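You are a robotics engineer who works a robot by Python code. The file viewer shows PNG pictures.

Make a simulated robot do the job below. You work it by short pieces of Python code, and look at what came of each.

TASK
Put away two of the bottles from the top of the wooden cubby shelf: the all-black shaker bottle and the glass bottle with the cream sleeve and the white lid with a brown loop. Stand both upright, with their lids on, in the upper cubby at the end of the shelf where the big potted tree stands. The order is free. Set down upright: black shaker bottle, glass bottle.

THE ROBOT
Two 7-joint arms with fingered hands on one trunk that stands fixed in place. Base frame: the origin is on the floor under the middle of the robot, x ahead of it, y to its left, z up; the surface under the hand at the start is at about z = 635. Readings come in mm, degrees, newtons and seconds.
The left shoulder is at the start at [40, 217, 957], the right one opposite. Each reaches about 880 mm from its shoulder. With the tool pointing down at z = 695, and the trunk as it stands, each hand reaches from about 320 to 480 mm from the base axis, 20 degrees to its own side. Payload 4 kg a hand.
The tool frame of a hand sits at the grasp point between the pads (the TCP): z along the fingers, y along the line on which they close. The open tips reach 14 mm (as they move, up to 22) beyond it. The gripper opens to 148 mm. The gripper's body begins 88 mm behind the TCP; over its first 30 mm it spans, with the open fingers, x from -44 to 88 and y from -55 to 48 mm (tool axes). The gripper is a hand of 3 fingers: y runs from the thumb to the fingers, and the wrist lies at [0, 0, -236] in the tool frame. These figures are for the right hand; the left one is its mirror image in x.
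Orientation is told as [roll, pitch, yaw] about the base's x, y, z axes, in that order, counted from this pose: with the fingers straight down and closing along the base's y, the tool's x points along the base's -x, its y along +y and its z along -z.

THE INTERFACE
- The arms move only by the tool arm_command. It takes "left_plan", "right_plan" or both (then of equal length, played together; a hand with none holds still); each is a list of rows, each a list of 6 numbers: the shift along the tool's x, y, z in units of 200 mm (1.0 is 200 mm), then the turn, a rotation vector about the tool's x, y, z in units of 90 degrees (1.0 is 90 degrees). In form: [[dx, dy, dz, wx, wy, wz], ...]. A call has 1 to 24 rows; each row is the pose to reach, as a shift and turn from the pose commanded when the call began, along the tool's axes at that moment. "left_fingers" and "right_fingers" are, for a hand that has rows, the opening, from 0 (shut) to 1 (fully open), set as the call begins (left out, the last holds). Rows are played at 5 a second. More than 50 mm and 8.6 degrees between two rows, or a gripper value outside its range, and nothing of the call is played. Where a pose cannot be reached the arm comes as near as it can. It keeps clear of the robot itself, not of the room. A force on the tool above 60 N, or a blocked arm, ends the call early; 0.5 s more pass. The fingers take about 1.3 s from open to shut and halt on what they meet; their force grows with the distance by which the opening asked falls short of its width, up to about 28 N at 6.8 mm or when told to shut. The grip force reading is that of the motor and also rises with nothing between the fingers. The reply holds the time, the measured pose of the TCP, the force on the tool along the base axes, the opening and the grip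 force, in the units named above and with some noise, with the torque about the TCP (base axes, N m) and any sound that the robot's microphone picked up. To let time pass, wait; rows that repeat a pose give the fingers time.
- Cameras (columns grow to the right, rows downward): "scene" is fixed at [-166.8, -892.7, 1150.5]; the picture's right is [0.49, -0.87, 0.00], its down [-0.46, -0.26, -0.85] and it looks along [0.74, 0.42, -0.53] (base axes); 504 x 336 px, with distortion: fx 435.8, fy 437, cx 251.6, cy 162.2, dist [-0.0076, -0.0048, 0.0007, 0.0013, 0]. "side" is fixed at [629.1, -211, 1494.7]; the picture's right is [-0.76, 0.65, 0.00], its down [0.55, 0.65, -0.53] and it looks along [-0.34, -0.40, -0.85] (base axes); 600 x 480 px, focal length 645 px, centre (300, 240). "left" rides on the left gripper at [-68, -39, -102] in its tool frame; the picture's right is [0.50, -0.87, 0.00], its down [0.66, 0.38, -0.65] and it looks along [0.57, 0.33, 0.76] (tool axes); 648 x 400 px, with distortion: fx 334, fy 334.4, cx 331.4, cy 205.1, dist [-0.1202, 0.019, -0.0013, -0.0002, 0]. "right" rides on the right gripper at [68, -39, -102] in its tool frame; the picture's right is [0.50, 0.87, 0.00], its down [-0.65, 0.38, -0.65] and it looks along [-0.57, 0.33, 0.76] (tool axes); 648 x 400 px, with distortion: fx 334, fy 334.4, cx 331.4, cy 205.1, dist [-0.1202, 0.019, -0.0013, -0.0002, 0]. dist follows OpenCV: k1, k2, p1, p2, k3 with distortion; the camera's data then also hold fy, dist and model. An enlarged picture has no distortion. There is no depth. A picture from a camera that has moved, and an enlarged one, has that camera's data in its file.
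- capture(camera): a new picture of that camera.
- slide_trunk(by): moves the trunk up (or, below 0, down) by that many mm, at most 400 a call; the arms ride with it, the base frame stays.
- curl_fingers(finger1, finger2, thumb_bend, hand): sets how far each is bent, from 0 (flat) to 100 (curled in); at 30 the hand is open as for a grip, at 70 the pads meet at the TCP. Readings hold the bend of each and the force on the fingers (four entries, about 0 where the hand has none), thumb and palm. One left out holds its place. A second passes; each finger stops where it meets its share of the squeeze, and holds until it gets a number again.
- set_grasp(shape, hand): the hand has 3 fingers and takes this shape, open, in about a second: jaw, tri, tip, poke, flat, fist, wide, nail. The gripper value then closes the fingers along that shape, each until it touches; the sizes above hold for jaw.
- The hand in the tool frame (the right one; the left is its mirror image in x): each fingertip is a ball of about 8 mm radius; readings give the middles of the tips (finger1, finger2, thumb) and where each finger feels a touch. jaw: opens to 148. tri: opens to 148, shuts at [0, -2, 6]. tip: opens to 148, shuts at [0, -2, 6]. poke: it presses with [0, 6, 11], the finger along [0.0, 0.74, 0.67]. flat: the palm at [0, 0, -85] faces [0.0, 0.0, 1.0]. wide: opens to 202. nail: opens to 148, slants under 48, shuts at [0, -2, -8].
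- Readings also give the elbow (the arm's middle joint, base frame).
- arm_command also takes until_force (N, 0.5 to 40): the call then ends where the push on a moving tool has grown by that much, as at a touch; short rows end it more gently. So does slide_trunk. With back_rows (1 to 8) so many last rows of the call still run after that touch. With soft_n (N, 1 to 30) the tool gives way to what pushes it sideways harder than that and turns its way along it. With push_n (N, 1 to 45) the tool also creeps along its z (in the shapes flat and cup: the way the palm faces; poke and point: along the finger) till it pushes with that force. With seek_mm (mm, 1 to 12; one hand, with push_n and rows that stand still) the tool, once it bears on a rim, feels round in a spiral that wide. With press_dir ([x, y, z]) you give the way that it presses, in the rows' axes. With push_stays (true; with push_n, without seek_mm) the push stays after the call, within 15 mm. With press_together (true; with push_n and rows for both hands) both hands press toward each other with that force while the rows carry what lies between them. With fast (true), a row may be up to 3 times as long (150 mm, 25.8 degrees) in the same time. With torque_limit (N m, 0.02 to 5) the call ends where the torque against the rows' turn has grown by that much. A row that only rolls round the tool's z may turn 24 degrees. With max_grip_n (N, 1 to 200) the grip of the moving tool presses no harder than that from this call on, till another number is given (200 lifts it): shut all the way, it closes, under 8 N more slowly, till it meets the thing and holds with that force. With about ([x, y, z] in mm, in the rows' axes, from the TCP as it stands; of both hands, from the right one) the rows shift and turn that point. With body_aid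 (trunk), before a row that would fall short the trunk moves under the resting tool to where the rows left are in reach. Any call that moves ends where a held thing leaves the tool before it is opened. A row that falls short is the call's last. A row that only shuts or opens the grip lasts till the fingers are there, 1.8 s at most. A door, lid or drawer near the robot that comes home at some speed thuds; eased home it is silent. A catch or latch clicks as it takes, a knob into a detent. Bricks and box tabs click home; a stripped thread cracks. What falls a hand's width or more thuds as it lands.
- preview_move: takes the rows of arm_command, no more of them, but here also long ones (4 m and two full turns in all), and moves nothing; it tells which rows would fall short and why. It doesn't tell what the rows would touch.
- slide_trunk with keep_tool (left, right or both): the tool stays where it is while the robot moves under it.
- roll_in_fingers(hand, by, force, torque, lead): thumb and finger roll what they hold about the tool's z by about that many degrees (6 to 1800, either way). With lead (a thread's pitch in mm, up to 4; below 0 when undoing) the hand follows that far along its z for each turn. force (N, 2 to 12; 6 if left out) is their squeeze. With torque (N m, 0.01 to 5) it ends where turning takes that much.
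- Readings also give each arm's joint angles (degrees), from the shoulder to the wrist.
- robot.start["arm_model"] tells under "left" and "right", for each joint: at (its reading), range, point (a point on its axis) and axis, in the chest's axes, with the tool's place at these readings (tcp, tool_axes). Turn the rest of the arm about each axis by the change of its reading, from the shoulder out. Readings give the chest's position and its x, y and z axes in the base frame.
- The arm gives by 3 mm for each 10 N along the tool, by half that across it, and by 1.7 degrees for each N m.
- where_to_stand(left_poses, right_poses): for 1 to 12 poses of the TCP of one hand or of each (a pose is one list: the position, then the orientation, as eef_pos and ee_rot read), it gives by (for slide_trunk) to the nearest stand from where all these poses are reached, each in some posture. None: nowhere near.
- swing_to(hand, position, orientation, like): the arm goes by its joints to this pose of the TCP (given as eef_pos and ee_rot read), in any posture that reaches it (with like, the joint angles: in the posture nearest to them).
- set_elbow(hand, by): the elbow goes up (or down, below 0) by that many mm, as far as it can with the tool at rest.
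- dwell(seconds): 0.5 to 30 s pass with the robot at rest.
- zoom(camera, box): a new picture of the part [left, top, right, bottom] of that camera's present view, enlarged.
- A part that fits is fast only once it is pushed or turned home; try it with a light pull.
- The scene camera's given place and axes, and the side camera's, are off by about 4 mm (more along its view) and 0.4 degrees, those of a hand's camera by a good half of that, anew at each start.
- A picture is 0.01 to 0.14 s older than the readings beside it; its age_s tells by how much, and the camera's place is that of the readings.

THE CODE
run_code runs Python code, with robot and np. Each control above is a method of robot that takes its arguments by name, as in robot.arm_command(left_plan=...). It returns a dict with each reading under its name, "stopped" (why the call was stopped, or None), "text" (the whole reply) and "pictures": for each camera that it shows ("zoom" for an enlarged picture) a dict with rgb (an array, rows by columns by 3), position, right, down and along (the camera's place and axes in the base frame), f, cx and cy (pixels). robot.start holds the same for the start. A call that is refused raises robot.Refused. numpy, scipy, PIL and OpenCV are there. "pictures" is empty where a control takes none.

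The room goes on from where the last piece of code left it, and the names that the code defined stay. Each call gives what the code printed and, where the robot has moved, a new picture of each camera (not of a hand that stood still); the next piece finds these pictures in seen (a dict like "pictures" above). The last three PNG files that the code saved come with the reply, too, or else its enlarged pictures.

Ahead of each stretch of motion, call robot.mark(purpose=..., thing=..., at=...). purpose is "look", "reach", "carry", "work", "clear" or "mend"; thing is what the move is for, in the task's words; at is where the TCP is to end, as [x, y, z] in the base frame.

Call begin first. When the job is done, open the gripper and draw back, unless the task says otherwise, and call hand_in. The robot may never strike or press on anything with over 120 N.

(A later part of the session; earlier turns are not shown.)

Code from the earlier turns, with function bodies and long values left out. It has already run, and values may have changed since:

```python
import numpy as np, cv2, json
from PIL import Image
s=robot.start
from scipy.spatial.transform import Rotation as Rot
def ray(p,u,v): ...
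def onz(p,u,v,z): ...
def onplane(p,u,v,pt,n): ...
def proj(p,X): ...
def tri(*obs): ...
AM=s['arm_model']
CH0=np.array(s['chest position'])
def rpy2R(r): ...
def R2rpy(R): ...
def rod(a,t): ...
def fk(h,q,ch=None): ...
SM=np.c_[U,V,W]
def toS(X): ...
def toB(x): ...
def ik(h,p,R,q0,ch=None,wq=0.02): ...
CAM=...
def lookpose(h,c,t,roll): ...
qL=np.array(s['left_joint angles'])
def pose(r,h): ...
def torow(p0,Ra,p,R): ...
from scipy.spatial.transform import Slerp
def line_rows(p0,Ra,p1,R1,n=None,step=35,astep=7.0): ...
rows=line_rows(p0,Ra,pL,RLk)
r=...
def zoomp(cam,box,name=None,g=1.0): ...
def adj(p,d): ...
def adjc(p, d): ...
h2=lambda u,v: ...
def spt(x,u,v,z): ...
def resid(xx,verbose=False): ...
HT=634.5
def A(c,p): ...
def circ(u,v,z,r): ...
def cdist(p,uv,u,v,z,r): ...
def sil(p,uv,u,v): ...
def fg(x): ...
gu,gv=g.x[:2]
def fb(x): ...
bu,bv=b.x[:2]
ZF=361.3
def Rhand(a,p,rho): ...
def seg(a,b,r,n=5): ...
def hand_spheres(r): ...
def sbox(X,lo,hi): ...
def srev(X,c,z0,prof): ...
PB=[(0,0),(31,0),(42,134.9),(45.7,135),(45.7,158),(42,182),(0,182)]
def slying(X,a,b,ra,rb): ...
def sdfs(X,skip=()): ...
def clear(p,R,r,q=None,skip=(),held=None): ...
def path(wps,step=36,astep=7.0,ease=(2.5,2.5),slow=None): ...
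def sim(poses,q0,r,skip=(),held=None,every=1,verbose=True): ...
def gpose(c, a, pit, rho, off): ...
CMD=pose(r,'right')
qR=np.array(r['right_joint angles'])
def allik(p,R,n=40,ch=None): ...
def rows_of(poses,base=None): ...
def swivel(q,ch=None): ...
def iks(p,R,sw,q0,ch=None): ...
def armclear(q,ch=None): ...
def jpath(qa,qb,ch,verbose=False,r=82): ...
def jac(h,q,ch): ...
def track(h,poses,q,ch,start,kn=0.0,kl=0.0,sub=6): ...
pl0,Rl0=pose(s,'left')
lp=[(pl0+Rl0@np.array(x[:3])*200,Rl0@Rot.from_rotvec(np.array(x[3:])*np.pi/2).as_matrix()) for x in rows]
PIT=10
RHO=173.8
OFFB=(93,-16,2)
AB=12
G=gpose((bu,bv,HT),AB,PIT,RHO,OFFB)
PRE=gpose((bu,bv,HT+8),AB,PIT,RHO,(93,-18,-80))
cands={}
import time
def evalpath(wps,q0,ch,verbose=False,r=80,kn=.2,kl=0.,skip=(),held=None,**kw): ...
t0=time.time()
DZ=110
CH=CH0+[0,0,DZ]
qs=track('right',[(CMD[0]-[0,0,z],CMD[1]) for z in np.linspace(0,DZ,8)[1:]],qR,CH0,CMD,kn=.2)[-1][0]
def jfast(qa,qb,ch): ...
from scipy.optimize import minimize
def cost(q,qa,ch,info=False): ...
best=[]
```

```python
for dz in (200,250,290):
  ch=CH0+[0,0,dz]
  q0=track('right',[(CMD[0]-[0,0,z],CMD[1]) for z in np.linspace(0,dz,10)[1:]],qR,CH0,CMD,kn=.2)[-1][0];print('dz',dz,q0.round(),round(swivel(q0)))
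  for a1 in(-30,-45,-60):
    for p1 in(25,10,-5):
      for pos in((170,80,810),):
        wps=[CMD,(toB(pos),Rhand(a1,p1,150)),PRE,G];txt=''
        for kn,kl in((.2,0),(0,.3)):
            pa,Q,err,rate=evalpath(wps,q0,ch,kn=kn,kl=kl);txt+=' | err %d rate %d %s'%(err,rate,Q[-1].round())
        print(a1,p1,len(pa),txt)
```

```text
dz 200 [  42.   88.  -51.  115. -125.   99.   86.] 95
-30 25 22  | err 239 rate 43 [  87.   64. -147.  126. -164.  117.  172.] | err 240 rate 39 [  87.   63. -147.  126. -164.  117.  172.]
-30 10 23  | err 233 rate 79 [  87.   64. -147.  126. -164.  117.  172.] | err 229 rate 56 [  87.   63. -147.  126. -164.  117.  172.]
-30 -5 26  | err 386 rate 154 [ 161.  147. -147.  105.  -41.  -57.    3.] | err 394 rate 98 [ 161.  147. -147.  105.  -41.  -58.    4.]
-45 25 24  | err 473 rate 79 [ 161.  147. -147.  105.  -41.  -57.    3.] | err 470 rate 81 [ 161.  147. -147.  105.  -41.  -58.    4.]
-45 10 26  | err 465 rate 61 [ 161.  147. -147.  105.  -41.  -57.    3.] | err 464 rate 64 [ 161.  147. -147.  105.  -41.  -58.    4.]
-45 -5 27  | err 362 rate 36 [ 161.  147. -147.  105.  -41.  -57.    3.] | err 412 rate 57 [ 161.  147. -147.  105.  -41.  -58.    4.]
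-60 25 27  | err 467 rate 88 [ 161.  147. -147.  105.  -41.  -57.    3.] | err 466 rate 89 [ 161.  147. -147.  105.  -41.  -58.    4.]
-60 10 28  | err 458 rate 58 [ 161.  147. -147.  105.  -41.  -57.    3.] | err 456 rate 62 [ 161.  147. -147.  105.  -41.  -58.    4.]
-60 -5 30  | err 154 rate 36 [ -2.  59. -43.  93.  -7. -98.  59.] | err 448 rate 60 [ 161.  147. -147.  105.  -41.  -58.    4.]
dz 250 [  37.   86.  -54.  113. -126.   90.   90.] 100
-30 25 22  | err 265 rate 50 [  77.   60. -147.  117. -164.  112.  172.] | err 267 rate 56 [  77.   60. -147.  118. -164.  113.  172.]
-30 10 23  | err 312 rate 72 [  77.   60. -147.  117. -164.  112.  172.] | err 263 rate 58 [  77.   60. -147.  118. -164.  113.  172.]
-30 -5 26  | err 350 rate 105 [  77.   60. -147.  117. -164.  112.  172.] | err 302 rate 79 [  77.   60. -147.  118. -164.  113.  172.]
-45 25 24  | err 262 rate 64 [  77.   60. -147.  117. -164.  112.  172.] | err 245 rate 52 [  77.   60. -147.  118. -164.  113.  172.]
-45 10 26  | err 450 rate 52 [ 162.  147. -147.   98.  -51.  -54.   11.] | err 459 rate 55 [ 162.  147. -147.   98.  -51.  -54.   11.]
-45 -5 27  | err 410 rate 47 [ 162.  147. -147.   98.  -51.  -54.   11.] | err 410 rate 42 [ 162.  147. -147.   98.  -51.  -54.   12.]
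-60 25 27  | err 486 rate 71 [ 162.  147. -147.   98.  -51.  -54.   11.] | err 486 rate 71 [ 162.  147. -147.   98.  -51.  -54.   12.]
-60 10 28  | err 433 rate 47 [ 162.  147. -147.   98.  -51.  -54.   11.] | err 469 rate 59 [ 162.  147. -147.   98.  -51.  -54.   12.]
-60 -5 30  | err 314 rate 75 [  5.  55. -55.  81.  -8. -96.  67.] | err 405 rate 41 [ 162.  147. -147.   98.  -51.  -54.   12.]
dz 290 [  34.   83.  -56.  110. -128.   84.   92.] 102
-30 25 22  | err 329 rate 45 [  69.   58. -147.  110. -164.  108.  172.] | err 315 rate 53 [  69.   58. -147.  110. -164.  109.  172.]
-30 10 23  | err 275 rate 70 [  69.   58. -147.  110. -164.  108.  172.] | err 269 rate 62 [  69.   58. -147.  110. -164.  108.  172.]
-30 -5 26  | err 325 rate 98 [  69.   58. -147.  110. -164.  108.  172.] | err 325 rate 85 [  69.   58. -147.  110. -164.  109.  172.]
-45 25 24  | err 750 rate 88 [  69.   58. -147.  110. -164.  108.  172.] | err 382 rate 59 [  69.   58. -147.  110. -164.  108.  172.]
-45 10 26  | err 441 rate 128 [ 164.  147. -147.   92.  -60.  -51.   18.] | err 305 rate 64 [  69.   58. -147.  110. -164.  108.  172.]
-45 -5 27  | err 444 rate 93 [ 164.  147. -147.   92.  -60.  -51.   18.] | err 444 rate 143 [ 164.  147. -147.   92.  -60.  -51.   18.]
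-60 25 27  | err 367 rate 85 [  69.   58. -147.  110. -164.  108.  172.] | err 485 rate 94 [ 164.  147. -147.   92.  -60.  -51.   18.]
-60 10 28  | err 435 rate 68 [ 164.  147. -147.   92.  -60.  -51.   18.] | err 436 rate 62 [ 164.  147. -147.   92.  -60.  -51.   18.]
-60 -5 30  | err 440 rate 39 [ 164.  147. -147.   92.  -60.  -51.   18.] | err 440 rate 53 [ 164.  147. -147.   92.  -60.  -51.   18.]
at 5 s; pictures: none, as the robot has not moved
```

```python
QS={}
for dz in (150,200,250,290):
  ch=CH0+[0,0,dz]
  q0=track('right',[(CMD[0]-[0,0,z],CMD[1]) for z in np.linspace(0,dz,10)[1:]],qR,CH0,CMD,kn=.2)[-1][0];QS[dz]=q0
  for a,pit,pos in ((-10,10,(215,85,770)),(-25,10,(200,90,780)),(0,10,(235,75,760))):
    Pp=(toB(pos),Rhand(a,pit,172))
    for sw in(10,35):
        q,e=iks(*Pp,sw,np.array([0,20,20,100,-90,-40,20.]),ch);print(dz,a,sw,q.round(),round(e),'keep',jpath(q0,q,ch),'ride',jpath(qR,q,ch))
```

```text
150 -10 10 [ -16.   -8.   45.  126.   32.  -35. -106.] 0 keep ('dev 406 sink 0 len 1121', 'fing-black', 9) ride ('dev 391 sink 0 len 1218', 'fing-black', 21)
150 -10 35 [-27.   7.  29. 126.  -7. -33. -55.] 0 keep ('dev 364 sink 0 len 932', 'fing-black', 21) ride ('dev 380 sink 0 len 1041', 'fing-black', 21)
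150 -25 10 [ -11.   -6.   56.  123.   70.  -53. -129.] 0 keep ('dev 419 sink 0 len 1194', 'fing-black', 1) ride ('dev 387 sink 0 len 1295', 'fing-black', 1)
150 -25 35 [ -25.    7.   40.  123.   49.  -32. -108.] 0 keep ('dev 373 sink 0 len 1008', 'fing-black', 1) ride ('dev 358 sink 0 len 1105', 'fing-black', 1)
150 0 10 [-19.  -9.  39. 126.  -2. -31. -75.] 0 keep ('dev 396 sink 0 len 1075', 'fing-black', 17) ride ('dev 401 sink 0 len 1180', 'fing-black', 26)
150 0 35 [-28.   8.  23. 126. -28. -44. -30.] 0 keep ('dev 360 sink 0 len 919', 'fing-black', 24) ride ('dev 392 sink 0 len 1041', 'fing-black', 32)
200 -10 10 [ -16.   -9.   45.  116.   39.  -24. -120.] 0 keep ('dev 408 sink 0 len 1119', 'fing-black', 6) ride ('dev 378 sink 0 len 1226', 'fing-black', 21)
200 -10 35 [-27.   6.  27. 116. -22. -22. -47.] 0 keep ('dev 355 sink 0 len 885', 'fing-black', 21) ride ('dev 381 sink 0 len 1007', 'fing-black', 21)
200 -25 10 [ -12.   -7.   55.  114.   77.  -47. -145.] 0 keep ('dev 424 sink 0 len 1198', 'fing-loop', -3) ride ('dev 377 sink 0 len 1325', 'fing-black', 1)
200 -25 35 [ -25.    5.   38.  114.   60.  -23. -127.] 0 keep ('dev 377 sink 0 len 1012', 'fing-black', 1) ride ('dev 348 sink 0 len 1131', 'fing-black', 1)
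200 0 10 [-19.  -9.  39. 116. -13. -19. -71.] 0 keep ('dev 392 sink 0 len 1040', 'fing-black', 15) ride ('dev 394 sink 0 len 1152', 'fing-black', 28)
200 0 35 [-28.   6.  21. 116. -44. -36. -18.] 0 keep ('dev 349 sink 0 len 868', 'fing-black', 23) ride ('dev 395 sink 0 len 1006', 'fing-black', 34)
250 -10 10 [ -16.   -9.   44.  106.   59.  -15. -146.] 0 keep ('dev 413 sink 0 len 1134', 'fing-black', 0) ride ('dev 361 sink 0 len 1259', 'fing-black', 21)
250 -10 35 [-25.   5.  26. 106. -51. -14. -24.] 0 keep ('dev 335 sink 0 len 804', 'fing-black', 21) ride ('dev 381 sink 0 len 947', 'fing-black', 21)
250 -25 10 [ -11.   -7.   55.  104. -114.   42.   -3.] 0 keep ('dev 318 sink 0 len 733', 'fing-black', 1) ride ('dev 339 sink 0 len 826', 'fing-black', 1)
250 -25 35 [ -24.    5.   36.  104. -105.   17.   14.] 0 keep ('dev 294 sink 0 len 649', 'fing-black', 1) ride ('dev 338 sink 0 len 791', 'fing-black', 1)
250 0 10 [-18.  -9.  38. 105. -40.  -9. -49.] 0 keep ('dev 376 sink 0 len 966', 'fing-black', 14) ride ('dev 392 sink 0 len 1089', 'fing-loop', 29)
250 0 35 [-26.   6.  20. 105. -62. -31.  -2.] 0 keep ('dev 331 sink 0 len 806', 'fing-black', 22) ride ('dev 394 sink 0 len 969', 'fing-loop', 32)
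290 -10 10 [-14.  -8.  44.  96. -90.  12. -12.] 0 keep ('dev 342 sink 0 len 817', 'fing-loop', 16) ride ('dev 378 sink 0 len 950', 'fing-black', 21)
290 -10 35 [-24.   5.  25.  96. -90. -12.  14.] 0 keep ('dev 307 sink 0 len 704', 'fing-black', 21) ride ('dev 374 sink 0 len 893', 'fing-black', 21)
290 -25 10 [ -27.   14.   22.   95. -163.   -6.   91.] 2 keep ('dev 236 sink 0 len 497', 'fing-black', 2) ride ('dev 295 sink 0 len 752', 'fing-black', 2)
290 -25 35 [ -27.   14.   22.   95. -163.   -6.   91.] 1 keep ('dev 235 sink 0 len 495', 'fing-black', 1) ride ('dev 295 sink 0 len 751', 'fing-black', 1)
290 0 10 [ -16.   -8.   38.   95. -111.   -7.   22.] 0 keep ('dev 335 sink 0 len 807', 'fing-black', 11) ride ('dev 393 sink 0 len 972', 'fing-loop', 19)
290 0 35 [-24.   6.  19.  95. -79. -30.  15.] 0 keep ('dev 314 sink 0 len 748', 'fing-black', 20) ride ('dev 393 sink 0 len 950', 'fing-loop', 28)
at 5 s; pictures: none, as the robot has not moved
```

```python
for dz in (200,250):
  ch=CH0+[0,0,dz]
  for sw in (55,35):
    q0,e=iks(*CMD,sw,QS[dz],ch);print('dz',dz,'sw',sw,q0.round(),round(e),'elbow z',fk('right',q0,ch)[2][3][2].round(),'from',fk('right',QS[dz],ch)[2][3][2].round())
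    for a1 in(-20,-35,-50):
      for p1 in(20,5,-10):
        wps=[CMD,(toB((180,70,790)),Rhand(a1,p1,160)),PRE,G];txt=''
        for kn,kl in((.2,0),(0,.3),(0.03,0)):
            pa,Q,err,rate=evalpath(wps,q0,ch,kn=kn,kl=kl);txt+=' | %d %d'%(err,rate)
        print('  ',a1,p1,len(pa),txt,Q[-1].round())
```

```text
dz 200 sw 55 [   4.   66.    7.  115. -163.  142.   55.] 0 elbow z 1017.0 from 1143.0
   -20 20 20  | 48 14 | 52 16 | 49 14 [  11.   -9.   65.   93. -160.   14.   43.]
   -20 5 22  | 30 13 | 31 13 | 29 14 [  10.   -9.   64.   93. -162.   13.   45.]
   -20 -10 25  | 32 23 | 34 19 | 32 17 [  14.  -11.   70.   93. -146.   16.   24.]
   -35 20 22  | 0 11 | 0 11 | 4 11 [  13.  -10.   68.   93. -149.   16.   28.]
   -35 5 24  | 0 21 | 0 27 | 4 13 [  17.  -12.   74.   93. -139.   19.   12.]
   -35 -10 26  | 0 31 | 0 33 | 4 22 [ -7.   6.  35.  93. -48. -29. -23.]
   -50 20 24  | 0 10 | 0 10 | 7 9 [  18.  -12.   75.   93. -138.   20.    9.]
   -50 5 26  | 0 17 | 0 16 | 12 11 [  20.  -12.   78.   93. -136.   22.    5.]
   -50 -10 28  | 0 19 | 0 40 | 7 16 [  19.  -12.   77.   93. -136.   22.    5.]
dz 200 sw 35 [   4.   66.    8.  115. -163.  142.   55.] 1 elbow z 1017.0 from 1143.0
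   -20 20 20  | 48 14 | 52 16 | 49 14 [  11.   -9.   65.   93. -160.   14.   43.]
   -20 5 22  | 30 13 | 31 13 | 29 14 [  10.   -9.   64.   93. -162.   13.   45.]
   -20 -10 25  | 32 23 | 34 19 | 32 17 [  14.  -11.   70.   93. -146.   16.   24.]
   -35 20 22  | 0 11 | 0 11 | 4 11 [  13.  -10.   68.   93. -149.   16.   28.]
   -35 5 24  | 0 21 | 0 27 | 4 13 [  17.  -12.   74.   93. -139.   19.   12.]
   -35 -10 26  | 0 31 | 0 33 | 4 22 [ -7.   6.  35.  93. -48. -29. -23.]
   -50 20 24  | 0 10 | 0 10 | 7 9 [  18.  -12.   75.   93. -138.   20.    9.]
   -50 5 26  | 0 17 | 0 16 | 12 11 [  20.  -12.   78.   93. -136.   22.    5.]
   -50 -10 28  | 0 19 | 0 40 | 7 16 [  19.  -12.   77.   93. -136.   22.    5.]
dz 250 sw 55 [   0.   63.    6.  113. -163.  134.   59.] 0 elbow z 1041.0 from 1177.0
   -20 20 20  | 50 14 | 53 16 | 50 13 [   7.   -5.   59.   81. -153.    0.   48.]
   -20 5 22  | 35 14 | 38 14 | 35 15 [   7.   -5.   59.   81. -147.    0.   42.]
   -20 -10 25  | 39 21 | 42 27 | 39 17 [   7.   -5.   59.   81. -123.    0.   18.]
   -35 20 22  | 0 11 | 0 12 | 4 12 [   7.   -5.   59.   81. -130.    0.   25.]
   -35 5 24  | 18 40 | 0 26 | 4 23 [  6.  -5.  58.  81. -68.  -1. -36.]
   -35 -10 26  | 0 42 | 0 35 | 5 27 [  7.  -5.  58.  81. -53.  -0. -52.]
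   -50 20 24  | 0 15 | 0 15 | 0 11 [   7.   -6.   60.   81. -100.    1.   -6.]
   -50 5 26  | 0 22 | 0 20 | 0 17 [   7.   -6.   60.   81. -101.    1.   -5.]
   -50 -10 28  | 0 23 | 0 21 | 0 15 [  6.  -5.  58.  81. -72.  -1. -32.]
dz 250 sw 35 [   0.   63.    6.  113. -163.  134.   59.] 1 elbow z 1041.0 from 1177.0
   -20 20 20  | 50 14 | 53 16 | 50 13 [   7.   -5.   59.   81. -153.    0.   48.]
   -20 5 22  | 35 14 | 38 14 | 35 15 [   7.   -5.   59.   81. -147.    0.   42.]
   -20 -10 25  | 39 21 | 42 27 | 39 17 [   7.   -5.   59.   81. -123.    0.   18.]
   -35 20 22  | 0 11 | 0 12 | 4 12 [   7.   -5.   59.   81. -130.    0.   25.]
   -35 5 24  | 18 39 | 0 26 | 4 23 [  6.  -5.  58.  81. -68.  -1. -36.]
   -35 -10 26  | 0 42 | 0 35 | 5 27 [  7.  -5.  58.  81. -53.  -0. -52.]
   -50 20 24  | 0 15 | 0 15 | 0 11 [   7.   -6.   60.   81. -100.    1.   -6.]
   -50 5 26  | 0 22 | 0 20 | 0 17 [   7.   -6.   60.   81. -101.    1.   -5.]
   -50 -10 28  | 0 23 | 0 21 | 0 15 [  6.  -5.  58.  81. -72.  -1. -32.]
at 5 s; pictures: none, as the robot has not moved
```

```python
t0=time.time();rng=np.random.default_rng(1);found=[]
dz=200;ch=CH0+[0,0,dz]
n=0
while time.time()-t0<45:
    mode=rng.choice(['ride','keep']);n+=1
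    st=(CMD[0]+[0,0,dz],CMD[1]) if mode=='ride' else CMD;q0=qR if mode=='ride' else QS[dz]
    v1=(rng.uniform([100,30,850],[260,220,1080]) if mode=='ride' else rng.uniform([100,0,780],[240,200,920]),rng.uniform([-100,20,60],[10,75,180]))
    v2=(rng.uniform([140,40,760],[240,130,860]),rng.uniform([-60,-10,140],[-10,30,180]))
    wps=[st,(toB(v1[0]),Rhand(*v1[1])),(toB(v2[0]),Rhand(*v2[1])),PRE,G]
    pa=path(wps,step=40,astep=7.5)
    if len(pa)>30: continue
    pa,Q,err,rate=evalpath(wps,q0,ch)
    if err<3 and rate<20:
        e2=[evalpath(wps,q0,ch,kn=a,kl=b)[2:] for a,b in((0,.3),(0.03,0))]
        found.append((len(pa),mode,v1,v2,round(rate),np.round(e2),Q[-1].round()))
print(n,len(found))
for f in sorted(found,key=lambda f:f[0])[:12]: print(f[0],f[1],[x.round() for x in f[2]+f[3]],f[4],f[5].tolist(),f[6])
```

```text
1057 8
28 ride [array([114.,  97., 957.]), array([-71.,  40., 161.]), array([160.,  90., 781.]), array([-29.,   0., 153.])] 20 [[434.0, 56.0], [9.0, 26.0]] [-10.  53. -29.  93. -15. -90.  49.]
28 keep [array([189., 153., 867.]), array([-65.,  53., 170.]), array([153.,  75., 860.]), array([-11.,  -7., 145.])] 18 [[16.0, 80.0], [2.0, 25.0]] [-12.  49. -22.  93. -20. -86.  43.]
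29 ride [array([ 164.,  131., 1032.]), array([-56.,  22., 143.]), array([140.,  82., 825.]), array([-29.,  23., 178.])] 20 [[339.0, 24.0], [339.0, 28.0]] [   1.   61.  -50.   93.   -4. -100.   63.]
29 keep [array([110., 188., 811.]), array([-83.,  23., 175.]), array([198., 118., 762.]), array([-22.,  14., 163.])] 19 [[0.0, 19.0], [0.0, 19.0]] [ -7.   6.  34.  93. -48. -30. -21.]
30 keep [array([179.,  44., 908.]), array([-95.,  68., 178.]), array([202.,  59., 841.]), array([-38.,  18., 153.])] 15 [[477.0, 76.0], [0.0, 35.0]] [   3.   61.  -52.   93.   -3. -101.   64.]
30 keep [array([196., 115., 798.]), array([-59.,  53., 135.]), array([186.,  57., 843.]), array([-34.,  16., 175.])] 17 [[1.0, 20.0], [0.0, 27.0]] [ -2.  59. -44.  93.  -7. -98.  59.]
30 ride [array([199., 160., 870.]), array([-76.,  68., 156.]), array([219.,  49., 813.]), array([-12.,  25., 180.])] 18 [[0.0, 23.0], [0.0, 17.0]] [  14.   64.  -70.   93.    5. -107.   73.]
30 ride [array([ 215.,  216., 1075.]), array([-42.,  47., 174.]), array([145.,  66., 785.]), array([-57.,   4., 149.])] 19 [[0.0, 21.0], [76.0, 30.0]] [ -8.  54. -32.  93. -13. -92.  51.]
at 5 s; pictures: none, as the robot has not moved
```

```python
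DZ=200;CH=CH0+[0,0,DZ]
q0,e=iks(*CMD,55,QS[200],CH)
def bottle_pts(c,z0,prof,p,R):
    X=np.array([[c[0]+r_*np.cos(t),c[1]+r_*np.sin(t),z0+h] for r_,h in prof if r_>0 for t in np.linspace(0,2*np.pi,16,endpoint=False)])
    return (toB(X)-p)@R
HB=bottle_pts((bu,bv),HT,PB,*G)
HB=np.r_[HB,(toB([[236,185,HT+178],[245,215,HT+178]])-G[0])@G[1]]
for via in [((185,65,800),(-35,25,160)),((195,60,800),(-40,25,165))]:
    wps=[CMD,(toB(via[0]),Rhand(*via[1])),PRE]
    pa,Q,err,rate=evalpath(wps,q0,CH,verbose=3);print(err,rate)
pa,Q,err,rate=evalpath([PRE,G],Q[-1],CH,verbose=3,r=78)
gb=lambda u,v,z,a,off=OFFB:gpose((u,v,z),a,PIT,RHO,off)
print('carry')
wps=[G,gb(bu-3,bv-12,HT+24,AB-2),gb(262,60,HT+30,-5),gb(225,-72,HT+18,-22)]
pa,Q,err,rate=evalpath(wps,Q[-1],CH,verbose=2,r=64,skip=('black','loop'),held=HB);print(err,rate)
print('insert');CH2=CH+[0,0,-265]
wps=[gb(225,-72,HT+18-265,-22),gb(110,135,ZF+12,-18)]
pa,Q,err,rate=evalpath(wps,Q[-1],CH2,verbose=2,r=64,skip=('black','loop','lefthand'),held=HB);print(err,rate)
```

```text
0 [203.  60. 866.] [   2.   68.    8.  116. -158.  136.   61.] 0 sw 67 el [ 441.  -75. 1023.]
3 [192.  60. 849.] [ -20.   61.   25.  128. -158.  112.   70.] 0 sw 67 el [ 476. -130.  991.]
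6 [186.  62. 829.] [ -31.   42.   34.  133. -160.   84.   64.] 0 sw 60 el [ 485. -234.  921.]
9 [185.  65. 803.] [ -31.   20.   36.  127. -152.   51.   49.] 0 sw 50 el [ 434. -349.  856.]
12 [200.  75. 775.] [ -21.   -2.   41.  120. -153.   34.   41.] 0 sw 23 el [ 308. -415.  808.]
15 [233.  94. 751.] [  -5.  -18.   56.  113. -155.   25.   35.] 0 sw -12 el [ 171. -409.  801.]
18 [259. 108. 736.] [   8.  -22.   68.  106. -146.   17.   26.] 0 sw -31 el [ 106. -376.  812.]
{'fing-black': (19, 13), 'fing-top': (19, 18), 'fing-loop': (31, 18), 'body-top': (36, 18), 'fing-white': (40, 18)}
0.01967222023758593 11.625130313128452
0 [203.  60. 866.] [   1.   68.    9.  116. -158.  136.   61.] 0 sw 67 el [ 442.  -76. 1023.]
3 [198.  60. 849.] [ -22.   59.   29.  127. -156.  111.   67.] 0 sw 64 el [ 480. -142.  983.]
6 [196.  60. 828.] [ -31.   39.   39.  130. -152.   83.   58.] 0 sw 57 el [ 484. -251.  913.]
9 [195.  60. 801.] [ -32.   19.   40.  124. -138.   50.   41.] 0 sw 51 el [ 437. -357.  858.]
12 [209.  71. 774.] [ -23.   -1.   43.  119. -144.   35.   37.] 0 sw 27 el [ 320. -417.  812.]
15 [237.  92. 751.] [  -5.  -17.   57.  113. -152.   27.   33.] 0 sw -10 el [ 176. -410.  801.]
18 [259. 108. 736.] [   8.  -22.   69.  106. -145.   17.   24.] 0 sw -32 el [ 105. -375.  812.]
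{'fing-black': (19, 12), 'fing-top': (19, 18), 'fing-loop': (31, 18), 'body-top': (36, 18), 'fing-white': (40, 18)}
0.0199342590612451 11.336214843376723
0 [261. 115. 735.] [  10.  -21.   70.  105. -143.   18.   21.] 0 sw -33 el [ 102. -366.  813.]
3 [276. 181. 728.] [  17.  -13.   74.   94. -140.   20.   13.] 0 sw -34 el [ 110. -296.  812.]
4 [278. 188. 728.] [  18.  -12.   75.   93. -139.   20.   11.] 0 sw -34 el [ 110. -288.  813.]
{'fing-loop': (3, 3), 'fing-black': (4, 4), 'fing-top': (12, 4), 'body-top': (27, 4), 'fing-white': (32, 4), 'body-black': (35, 4), 'body-white': (38, 4)}
carry
0 [277. 185. 736.] [  19.  -12.   77.   95. -141.   23.   10.] 0 sw -36 el [ 102. -287.  815.]
2 [265. 137. 756.] [  13.  -18.   76.  107. -142.   34.   10.] 0 sw -31 el [ 105. -336.  810.]
4 [246.  63. 757.] [  -2.  -22.   69.  116. -131.   39.    7.] 0 sw -13 el [ 147. -422.  808.]
6 [227. -11. 754.] [ -20.  -23.   58.  120. -113.   36.   -1.] 12 sw 16 el [ 213. -496.  826.]
8 [212. -68. 747.] [-34. -23.  46. 120. -92.  31. -15.] 3 sw 48 el [ 262. -550.  860.]
9 [209. -76. 746.] [-37. -22.  43. 120. -87.  29. -18.] 0 sw 56 el [ 275. -558.  867.]
{'held-top': (8, 0), 'held-div': (28, 0), 'fing-top': (32, 0), 'body-top': (35, 0), 'body-white': (38, 0)}
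11.66147524853617 11.572899734416069
insert
0 [206. -69. 480.] [-38. -19.  39. 120. -85.  24. -16.] 0 sw 55 el [ 292. -552.  601.]
2 [179. -21. 477.] [ -34.  -11.   32.  118. -107.   12.   12.] 0 sw 33 el [ 312. -506.  577.]
4 [143.  44. 472.] [ -18.  -14.   40.  113. -126.   22.   18.] 0 sw 2 el [ 235. -452.  543.]
6 [108. 106. 468.] [  -5.  -14.   43.  105. -135.   25.   19.] 0 sw -12 el [ 186. -392.  531.]
8 [ 94. 132. 466.] [  -0.  -13.   45.  100. -137.   25.   18.] 0 sw -16 el [ 167. -367.  531.]
{'held-floor': (12, 8), 'fing-side': (25, 8), 'held-side': (34, 8), 'fing-floor': (36, 8), 'body-floor': (39, 8)}
0.1067255470978531 20.99580610176924
at 5 s; pictures: none, as the robot has not moved
```

```python
def cost(q,qa,ch,info=False,q6=-25):
    dev,sink,L,rot,p,R=jfast(qa,q,ch);L2=np.linalg.norm(p-PRE[0]);r2=np.degrees(Rot.from_matrix(R.T@PRE[1]).magnitude());S=toS(p)
    pen=max(0,dev-175)*5+max(0,sink-20)*5+max(0,q[5]-q6)*10+max(0,swivel(q,ch)-70)*8+max(0,-125-q[4])*8+max(0,765-S[2])*5+max(0,110-S[0])*3+max(0,q[3]-132)*10+max(0,135-np.hypot(S[0]-bu,S[1]-bv))*8
    if info: print(q.round(),'dev %d sink %d L %d rot %d L2 %d r2 %d sw %d'%(dev,sink,L,rot,L2,r2,swivel(q,ch)),S.round(),(R[:,2]@SM).round(2),'pen',round(pen))
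    return L+L2+2*(rot+r2)+pen
BEST={}
for dz in(200,250):
  ch=CH0+[0,0,dz]
  for q0 in([-10,40,0,100,-110,-30,60],[-15,50,-10,110,-100,-40,60]):
    q0=np.array(q0,float)
    for it in range(2):
        o=minimize(cost,q0,args=(QS[dz],ch),method='Nelder-Mead',options={'maxfev':600,'initial_simplex':q0+np.r_[np.zeros((1,7)),np.eye(7)*12]});q0=o.x
    print(dz,end=' ');cost(o.x,QS[dz],ch,True);BEST[dz]=o.x
    T_=fk('right',o.x,ch)[:2]
    for kn,kl in((.2,0),(0,.3),(0.03,0)):
        pa,Q,err,rate=evalpath([T_,PRE,G],o.x,ch,kn=kn,kl=kl);print('    ',len(pa),round(err),round(rate),Q[-1].round(),round(swivel(Q[-1],ch)))
print(jpath(QS[200],BEST[200],CH0+[0,0,200],True))
```

```text
200 [ -19.   37.    3.   87. -125.  -25.   92.] dev 155 sink 0 L 411 rot 105 L2 139 r2 50 sw 69 [136. 166. 765.] [-0.6   0.8   0.03] pen 0
     12 0 36 [-13.  18.  19.  93. -46. -46.  -0.] 36
     12 0 14 [  15.  -11.   71.   93. -145.   17.   22.] -29
     12 0 14 [  12.  -10.   66.   93. -156.   14.   37.] -24
200 [ -20.   37.    6.   87. -125.  -25.   90.] dev 173 sink 0 L 429 rot 107 L2 122 r2 47 sw 70 [157. 171. 765.] [-0.56  0.82  0.03] pen 0
     11 0 31 [-13.  18.  20.  93. -46. -46.  -0.] 36
     11 0 15 [  15.  -11.   70.   93. -145.   17.   22.] -29
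     11 0 15 [  12.  -10.   66.   93. -155.   14.   36.] -25
250 [ -17.   35.    0.   80. -125.  -25.   90.] dev 154 sink 0 L 400 rot 101 L2 132 r2 46 sw 70 [145. 168. 765.] [-0.56  0.82 -0.05] pen 0
     11 0 21 [-10.  16.  19.  81. -62. -41.  13.] 34
     11 0 14 [   7.   -5.   59.   81. -128.    0.   23.] -15
     11 0 14 [   7.   -5.   59.   81. -135.    0.   30.] -15
250 [ -14.   36.   -3.   80. -125.  -25.   90.] dev 131 sink 0 L 378 rot 99 L2 154 r2 49 sw 69 [118. 163. 765.] [-0.61  0.79 -0.05] pen 0
     12 0 18 [-11.  19.  15.  81. -59. -45.  16.] 39
     12 0 13 [   7.   -5.   59.   81. -127.    0.   22.] -15
     12 0 13 [   7.   -5.   59.   81. -134.    0.   29.] -15
0.0 [204.  60. 868.] z [-0. -0. -1.] wr [ 204.   60. 1104.] el [ 456.  -55. 1143.]
0.05 [176.  73. 857.] z [-0.08  0.04 -1.  ] wr [ 195.   64. 1092.] el [ 447.  -49. 1130.]
0.1 [147.  85. 848.] z [-0.17  0.07 -0.98] wr [ 187.   67. 1079.] el [ 440.  -45. 1116.]
0.15 [119.  95. 839.] z [-0.26  0.11 -0.96] wr [ 180.   70. 1066.] el [ 433.  -43. 1101.]
0.2 [ 93. 103. 832.] z [-0.34  0.13 -0.93] wr [ 174.   72. 1052.] el [ 427.  -42. 1085.]
0.25 [ 69. 111. 827.] z [-0.43  0.16 -0.89] wr [ 169.   73. 1036.] el [ 421.  -43. 1069.]
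0.3 [ 47. 118. 822.] z [-0.51  0.19 -0.84] wr [ 166.   74. 1021.] el [ 417.  -45. 1052.]
0.35 [ 28. 124. 818.] z [-0.58  0.21 -0.79] wr [ 164.   74. 1004.] el [ 413.  -49. 1035.]
0.4 [ 12. 131. 815.] z [-0.64  0.24 -0.73] wr [164.  73. 987.] el [ 410.  -55. 1018.]
0.45 [  0. 137. 813.] z [-0.7   0.28 -0.66] wr [165.  72. 969.] el [ 408.  -62. 1002.]
0.5 [ -7. 144. 811.] z [-0.74  0.31 -0.59] wr [168.  69. 950.] el [407. -71. 986.]
0.55 [-11. 150. 809.] z [-0.78  0.36 -0.52] wr [172.  66. 931.] el [406. -81. 970.]
0.6 [-10. 157. 807.] z [-0.8   0.4  -0.45] wr [178.  62. 912.] el [407. -93. 955.]
0.65 [ -4. 164. 804.] z [-0.81  0.46 -0.38] wr [186.  56. 892.] el [ 408. -107.  940.]
0.7 [  7. 170. 800.] z [-0.8   0.51 -0.31] wr [196.  50. 872.] el [ 410. -122.  927.]
0.75 [ 22. 175. 796.] z [-0.79  0.57 -0.24] wr [208.  42. 852.] el [ 412. -138.  915.]
0.8 [ 41. 179. 790.] z [-0.76  0.62 -0.18] wr [221.  32. 832.] el [ 415. -155.  903.]
0.85 [ 65. 181. 784.] z [-0.72  0.68 -0.12] wr [236.  21. 813.] el [ 419. -174.  894.]
0.9 [ 93. 181. 778.] z [-0.68  0.73 -0.07] wr [252.   8. 794.] el [ 423. -193.  885.]
0.95 [124. 177. 772.] z [-0.62  0.78 -0.02] wr [271.  -7. 775.] el [ 428. -214.  878.]
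1.0 [157. 171. 765.] z [-0.56  0.82  0.03] wr [291. -24. 758.] el [ 432. -235.  873.]
('dev 175 sink 0 len 429', 'fing-black', 3)
at 5 s; pictures: none, as the robot has not moved
```

```python
def show(r,h='right'):
    print('t',r['time_s'],'stopped',r['stopped'],'| S',toS(r[h+'_eef_pos']).round(1),'rot',r[h+'_ee_rot'],'F',r[h+'_force'],'T',r[h+'_torque'])
    print('  w',r[h+'_width'],'grip',r[h+'_grip_force'],'ff',r[h+'_finger forces'],'tips',r[h+'_fingertips'],'bend',r[h+'_bend'])
    print('  q',r[h+'_joint angles'],'elbowS',toS(r[h+'_elbow']).round(),'sw',round(swivel(np.array(r['right_joint angles']),np.array(r['chest position']))),'chest',r['chest position'])
    for k in r:
        if k not in s and 'joints allow' not in k: print('  ',k,r[k])
robot.mark(purpose='reach',thing='black shaker bottle',at=list(G[0]))
r=robot.slide_trunk(by=220,keep_tool='right');show(r)
if not r['stopped']:
    r=robot.set_elbow(hand='right',by=-140);show(r);print(r['text'][:300])
```

```text
t 8.7 stopped None | S [204.6  60.  867.5] rot [0.1, 0.1, 0.0] F [-0.2, 0.7, -0.1] T [0.0, 0.0, -0.03]
  w 148.1 grip 0.0 ff [0.0, 0.0, 0.1, 0.0, 0.0, 0.0] tips [[71.1, 41.0, 5.9], [-70.0, 40.7, 6.0], [0.2, -82.3, 5.8]] bend [30.0, 30.0, 30.0]
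  q [54.7, 88.5, -67.2, 115.3, -124.6, 94.6, 88.7] elbowS [ 457.  -53. 1164.] sw 98 chest [1.7, -2.0, 1173.5]
t 11.3 stopped None | S [203.9  59.5 868. ] rot [0.2, 0.1, 0.0] F [-0.7, -0.5, -0.3] T [0.0, 0.0, -0.02]
  w 148.1 grip 0.1 ff [0.0, 0.0, 0.0, 0.0, 0.0, 0.0] tips [[71.1, 41.0, 5.9], [-70.0, 40.7, 6.0], [0.2, -82.3, 5.8]] bend [30.0, 30.0, 30.0]
  q [1.3, 65.2, 8.3, 115.3, -162.4, 138.9, 57.4] elbowS [ 438.  -79. 1028.] sw 65 chest [3.1, -1.5, 1175.8]
time_s: 11.3
left_eef_pos: [349.2, -101.5, 938.6]
left_ee_rot: [-118.6, -46.5, 28.6]
left_force: [0.3, 0.4, -0.6]
left_torque: [-0.01, 0.0, 0.01]
left_width: 148.0
left_grip_force: 0.1
left_shape: jaw
left_bend: [30.0, 30.0, 30.0]
left_finger forces: [0.0, 0.0, 0.1, 0.0, 0.0, 0.1]
left_fingertips: [
at 11 s; pictures: scene, left, side
```

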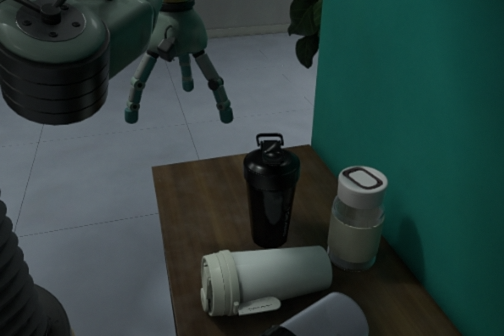

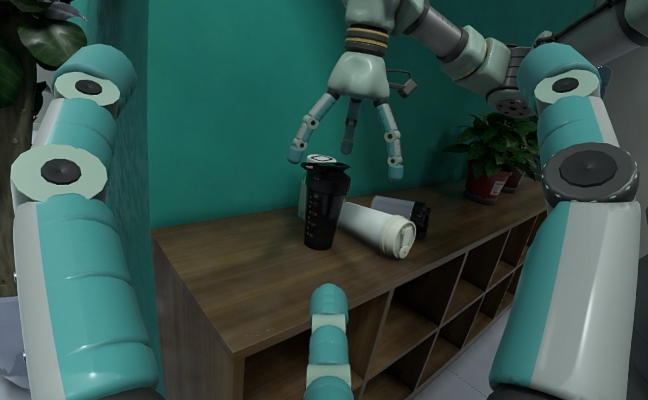

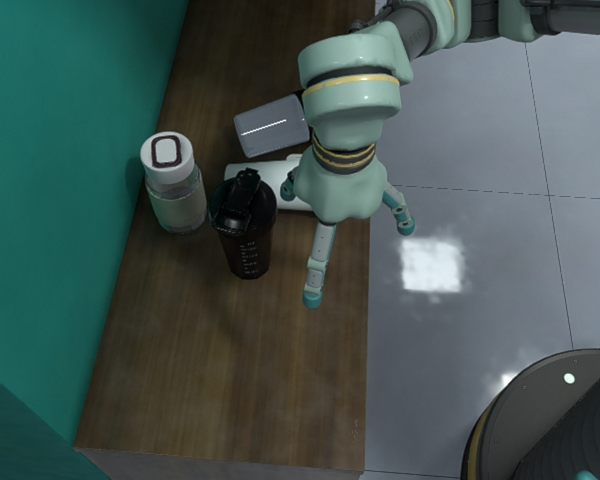

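```python
ZH=zoomp('left',[280,0,480,190],'a.png',0.6);aH=A('l',ZH)
CMD=pose(r,'right');qR=np.array(r['right_joint angles']);CH=np.array(r['chest position'])
print(2*proj(aH,CMD[0]+CMD[1]@CAM['right'][0]), 'px/mm',2*ZH['f']/np.linalg.norm(CMD[0]-aH['position']))
def pv(poses):
    t=robot.preview_move(right_plan=rows_of(poses))['text'];return t.split('\n')[0][:230]
DROP=265
def chain(via,a_front=-22,u_front=225):
    pa=path([CMD,(toB(via[0]),Rhand(*via[1])),PRE],step=40,astep=7.5)
    sub=pa[1::2]+([pa[-1]] if len(pa)%2 else [])
    return sub+[G,gb(bu-3,bv-12,HT+24,AB-2),gb(262,60,HT+30,-5),gb(u_front,-72,HT+18,a_front),gb(110,135,HT+18,-18)]
for via in [((185,65,800),(-35,25,160)),((185,65,790),(-35,10,160)),((185,65,790),(-30,0,165)),((185,65,790),(-45,5,160))]:
    c=chain(via);print(via,len(c),pv(c))
    pa,Q,err,rate=evalpath([CMD,(toB(via[0]),Rhand(*via[1])),PRE],qR,CH);print('   model',len(pa),round(err),round(rate),Q[-1].round())
```

```text
[[719.23 423.63]] px/mm 2.518282530132779
((185, 65, 800), (-35, 25, 160)) 15 right hand would fall short: row 7, 8, 9, 10, 11, 12, 13, 14, 15 (row 7: the arm would meet the robot's body; short by 6.0 mm and 4.0 degrees; another posture of the arm reaches the last pose; with body_aid the robot looks for a p
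   model 19 0 12 [   6.  -20.   66.  102. -139.   12.   22.]
((185, 65, 790), (-35, 10, 160)) 16 right hand would fall short: row 8, 9, 10, 11, 12, 13, 14, 15, 16 (row 8: the arm would meet the robot's body; short by 12.0 mm and 6.0 degrees; another posture of the arm reaches the last pose; with body_aid the robot looks for a
   model 21 0 15 [   8.  -21.   70.  102. -130.   15.   10.]
((185, 65, 790), (-30, 0, 165)) 16 right hand would fall short: row 15 (row 15: the arm would meet the robot's body; short by 79.0 mm and 10.0 degrees; another posture of the arm reaches the last pose; with body_aid the robot looks for a place from which the rows a
   model 21 0 39 [-22.  15.  11. 102. -50. -57.  10.]
((185, 65, 790), (-45, 5, 160)) 17 right hand would fall short: row 9, 10, 11, 12, 13, 16 (row 9: the arm would meet the robot's body; short by 12.0 mm and 7.0 degrees; another posture of the arm reaches the last pose; with body_aid the robot looks for a place from
   model 23 0 23 [-10.  -9.  41. 102. -55. -19. -30.]
at 11 s; pictures: scene, side, a.png
```

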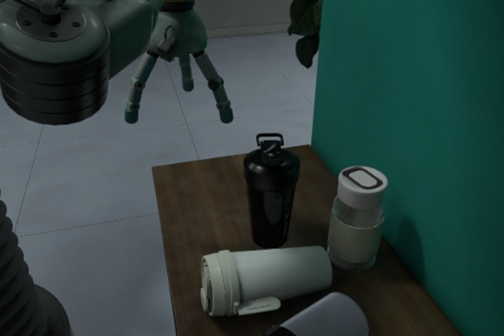

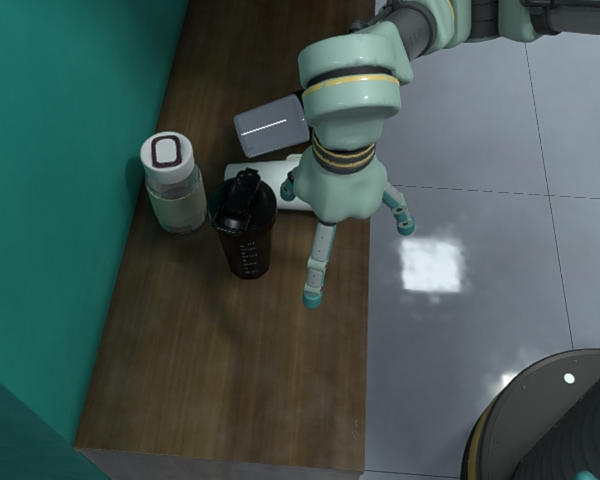

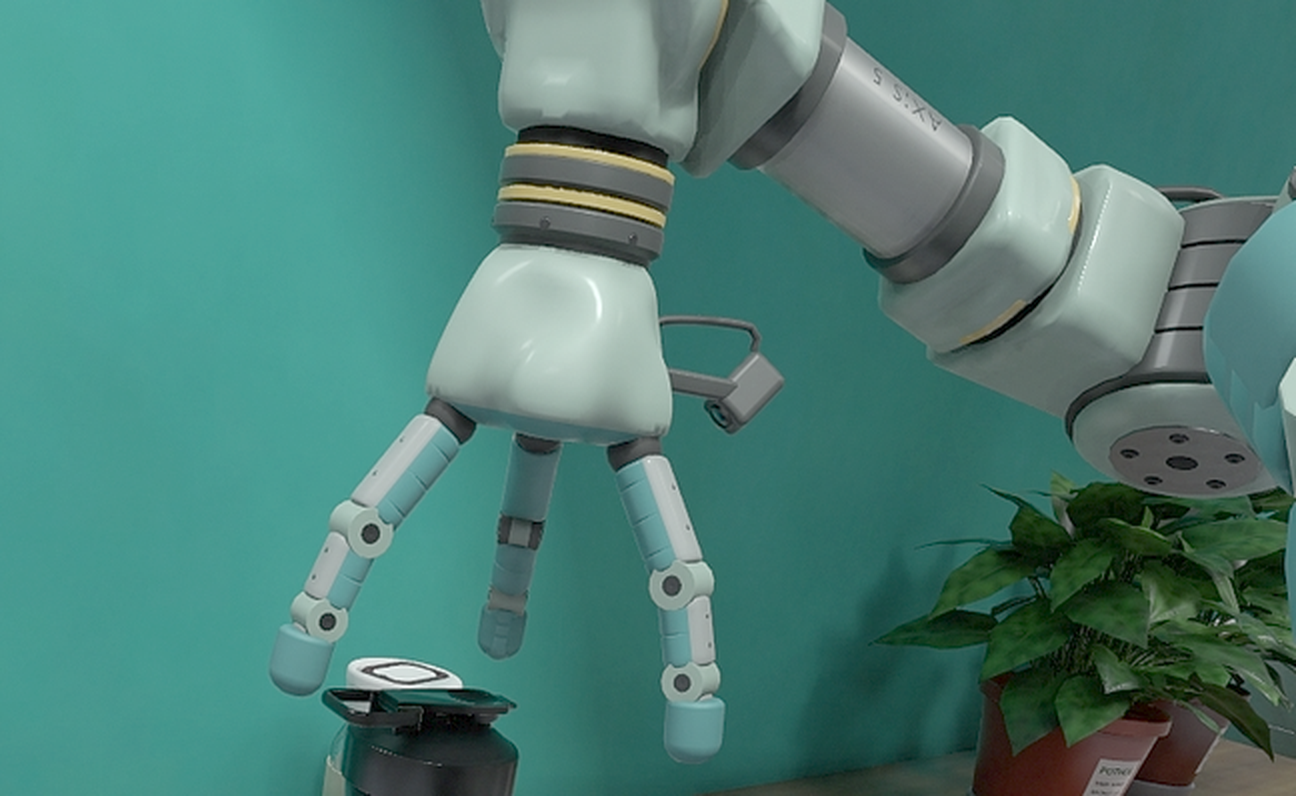

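```python
_hs=hand_spheres
def hand_spheres(r):
    F,B=_hs(r);B=B[:-2];return F,np.r_[B,[[72,-41,-107,13],[80,-46,-118,15],[50,-29,-116,8]]]
via=((185,65,790),(-30,0,165))
base=chain(via)[:-3]
for uf,af in [(225,-35),(225,-45),(260,-22),(260,-30),(260,-40),(290,-20),(290,-30),(320,-20)]:
    c=base+[gb((293+uf)/2+10,60,HT+30,af/3),gb(uf,-72,HT+18,af)]
    p,R=c[-1];print(uf,af,'wrist base',(p-236*R[:,2]).round(),pv(c)[:150])
for via in [((185,65,790),(-30,-5,165)),((190,65,790),(-22,0,165)),((190,65,785),(-25,-5,165)),((190,65,785),(-30,3,165)),((195,70,790),(-20,-8,165))]:
    pa,Q,err,rate=evalpath([CMD,(toB(via[0]),Rhand(*via[1])),PRE],qR,CH);print(via,'   model',len(pa),round(err),round(rate),Q[-1].round(),pv((pa+[G])[:24]))
```

```text
225 -35 wrist base [   4. -350.  786.] every row is in reach
225 -45 wrist base [  -2. -390.  786.] every row is in reach
260 -22 wrist base [  -2. -326.  786.] right hand would fall short: row 15 (row 15: the arm would meet the robot's body; short by 76.0 mm and 8.0 degrees; another posture of the arm reaches
260 -30 wrist base [ -15. -355.  786.] every row is in reach
260 -40 wrist base [ -25. -394.  786.] every row is in reach
290 -20 wrist base [ -20. -340.  786.] right hand would fall short: row 15 (row 15: the arm would meet the robot's body; short by 76.0 mm and 8.0 degrees; another posture of the arm reaches
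290 -30 wrist base [ -36. -377.  786.] every row is in reach
320 -20 wrist base [ -41. -361.  786.] every row is in reach
((185, 65, 790), (-30, -5, 165))    model 22 0 51 [ -7. -13.  47. 102. -47. -14. -45.] every row is in reach
((190, 65, 790), (-22, 0, 165))    model 20 15 20 [  10.  -22.   72.  102. -128.   17.    6.] right hand would fall short: row 7, 8, 9, 10, 11, 12, 13, 14, 15, 16, 17, 18, 19, 20, 21 (row 7: joint 5 at its end (1 is at the shoulder); short by 4.0 mm and 7.0 degrees; another posture of the arm reaches the last pose; with bo
((190, 65, 785), (-25, -5, 165))    model 22 6 29 [-21.  13.  13. 102. -51. -54.   8.] right hand would fall short: row 8, 9, 10, 11, 19 (row 8: joint 5 at its end (1 is at the shoulder); short by 5.0 mm and 8.0 degrees; another posture of the arm reaches the last pose; with body_aid the robot looks for a place from
((190, 65, 785), (-30, 3, 165))    model 21 0 30 [-20.   9.  18. 102. -54. -48.   3.] every row is in reach
((195, 70, 790), (-20, -8, 165))    model 22 21 24 [-20.  10.  17. 102. -53. -49.   4.] right hand would fall short: row 7, 8, 9, 10, 11, 12, 13, 14, 15, 16, 17, 18, 19, 20, 21, 22, 23 (row 7: joint 5 at its end (1 is at the shoulder); short by 3.0 mm and 6.0 degrees; another posture of the arm reaches the last pose;
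at 11 s; pictures: scene, side
```

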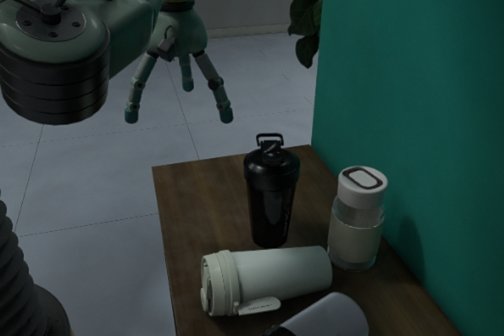

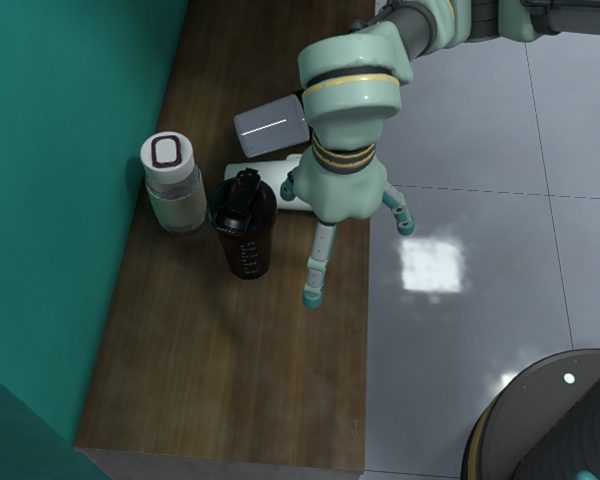

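```python
via=((187,63,788),(-30,2,165))
pa,Q,err,rate=evalpath([CMD,(toB(via[0]),Rhand(*via[1])),PRE],qR,CH,verbose=4);print(err,rate)
def go(poses,fingers=None,check=True,**kw):
    global CMD,qR,CH,r
    rows=rows_of(poses)
    if check:
        t=robot.preview_move(right_plan=rows)['text']
        if 'every row is in reach' not in t: print('NOT RUN:',t[:300]);return None
    if fingers is not None: kw['right_fingers']=fingers
    r=robot.arm_command(right_plan=rows,**kw);show(r)
    m=pose(r,'right');e=np.linalg.norm(m[0]-poses[-1][0]);ea=np.degrees(Rot.from_matrix(m[1].T@poses[-1][1]).magnitude())
    print('  off target %.1f mm %.1f deg'%(e,ea),(m[0]-poses[-1][0])@SM)
    CMD=poses[-1] if (not r['stopped'] and e<6) else m
    qR=np.array(r['right_joint angles']);CH=np.array(r['chest position']);return r
robot.mark(purpose='reach',thing='black shaker bottle',at=list(G[0]))
go(pa,fingers=0.95);
```

```text
0 [203.  60. 867.] [  -0.   66.    8.  115. -158.  132.   62.] 0 sw 68 el [ 442.  -82. 1034.]
4 [193.  60. 849.] [ -26.   54.   29.  130. -161.  101.   73.] 0 sw 65 el [ 486. -172.  983.]
8 [189.  60. 828.] [ -33.   26.   36.  129. -153.   59.   57.] 0 sw 54 el [ 458. -323.  895.]
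12 [187.  62. 796.] [-41.  32.  12. 109. -99. -19.  39.] 0 sw 83 el [ 490. -324.  925.]
16 [217.  82. 759.] [-30.  16.  12. 105. -71. -37.  16.] 0 sw 52 el [ 404. -366.  859.]
20 [259. 108. 735.] [-21.  11.  15. 102. -52. -52.   5.] 0 sw 34 el [ 351. -354.  833.]
{'fing-top': (19, 20), 'fing-black': (28, 16), 'fing-loop': (31, 20), 'fing-white': (40, 20), 'body-top': (42, 20)}
0.07551742864070887 33.73191664657027
t 16.8 stopped None | S [260.6 108.  737.1] rot [-32.3, -78.6, -24.1] F [-0.1, -0.6, -0.2] T [0.02, 0.01, 0.0]
  w 140.3 grip 0.0 ff [0.1, 0.0, 0.0, 0.0, 0.1, 0.1] tips [[68.5, 39.1, 6.1], [-68.4, 39.2, 5.9], [-0.3, -79.1, 5.9]] bend [32.0, 32.0, 32.0]
  q [-17.2, 0.4, 27.7, 102.8, -57.9, -35.7, -8.4] elbowS [ 294. -388.  817.] sw 17 chest [2.8, -1.4, 1174.4]
  off target 2.3 mm 0.4 deg [1.7  0.11 1.6 ]
at 17 s; pictures: scene, right, side
```

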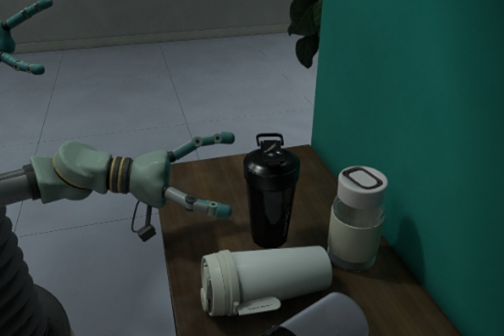

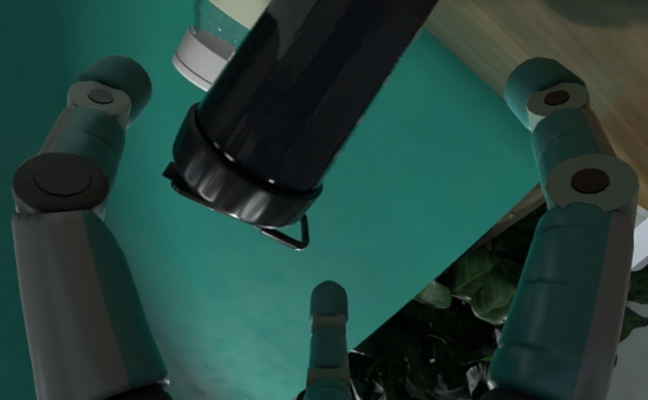

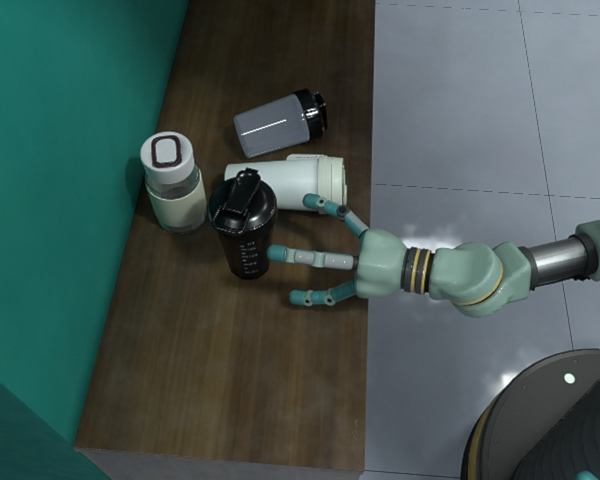

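```python
def overlay(p,items,name,g=0.6,k=2):
    im=(255*(p['rgb']/255.)**g).astype(np.uint8);im=cv2.resize(im,None,fx=k,fy=k,interpolation=cv2.INTER_CUBIC)
    for X,col in items:
        X=np.atleast_2d(X);cc=(X-p['position']);z=cc@p['along'];ok=(z>10)&(np.linalg.norm(cc,axis=1)<z*1.9)
        if not ok.any(): continue
        for u,v in proj(p,X[ok]): cv2.circle(im,(int((u+.5)*k),int((v+.5)*k)),1,col,-1)
    Image.fromarray(im).save(name)
def rings(c,z0,prof): return np.vstack([circ(c[0],c[1],z0+h,r_)[::10] for r_,h in prof])
RB=[(31,1),(37,70),(45.7,135),(45.2,157)];RG=[(37,1),(40,25),(40,94),(34.5,126),(35,155)]
Rc=A('r',seen['right'])
overlay(Rc,[(rings((bu,bv),HT,RB),(255,0,0)),(rings((gu,gv),HT,RG),(255,255,0))],'a.png')
R2=Rc
print([sil(Rc,uv,bu,bv) for uv in [(540,2),(470,110),(402,205),(868,2),(770,160),(652,360)]])
m=pose(r,'right');print('bottle axis in tool frame',m[1].T@(toB([bu,bv,HT+93])-m[0]))
```

```text
[(37.7, 65.0), (39.4, 97.1), (43.1, 129.1), (29.0, 16.7), (33.7, 61.7), (41.8, 126.7)]
bottle axis in tool frame [ -2.03 -16.79  80.  ]
at 17 s; pictures: a.png
```

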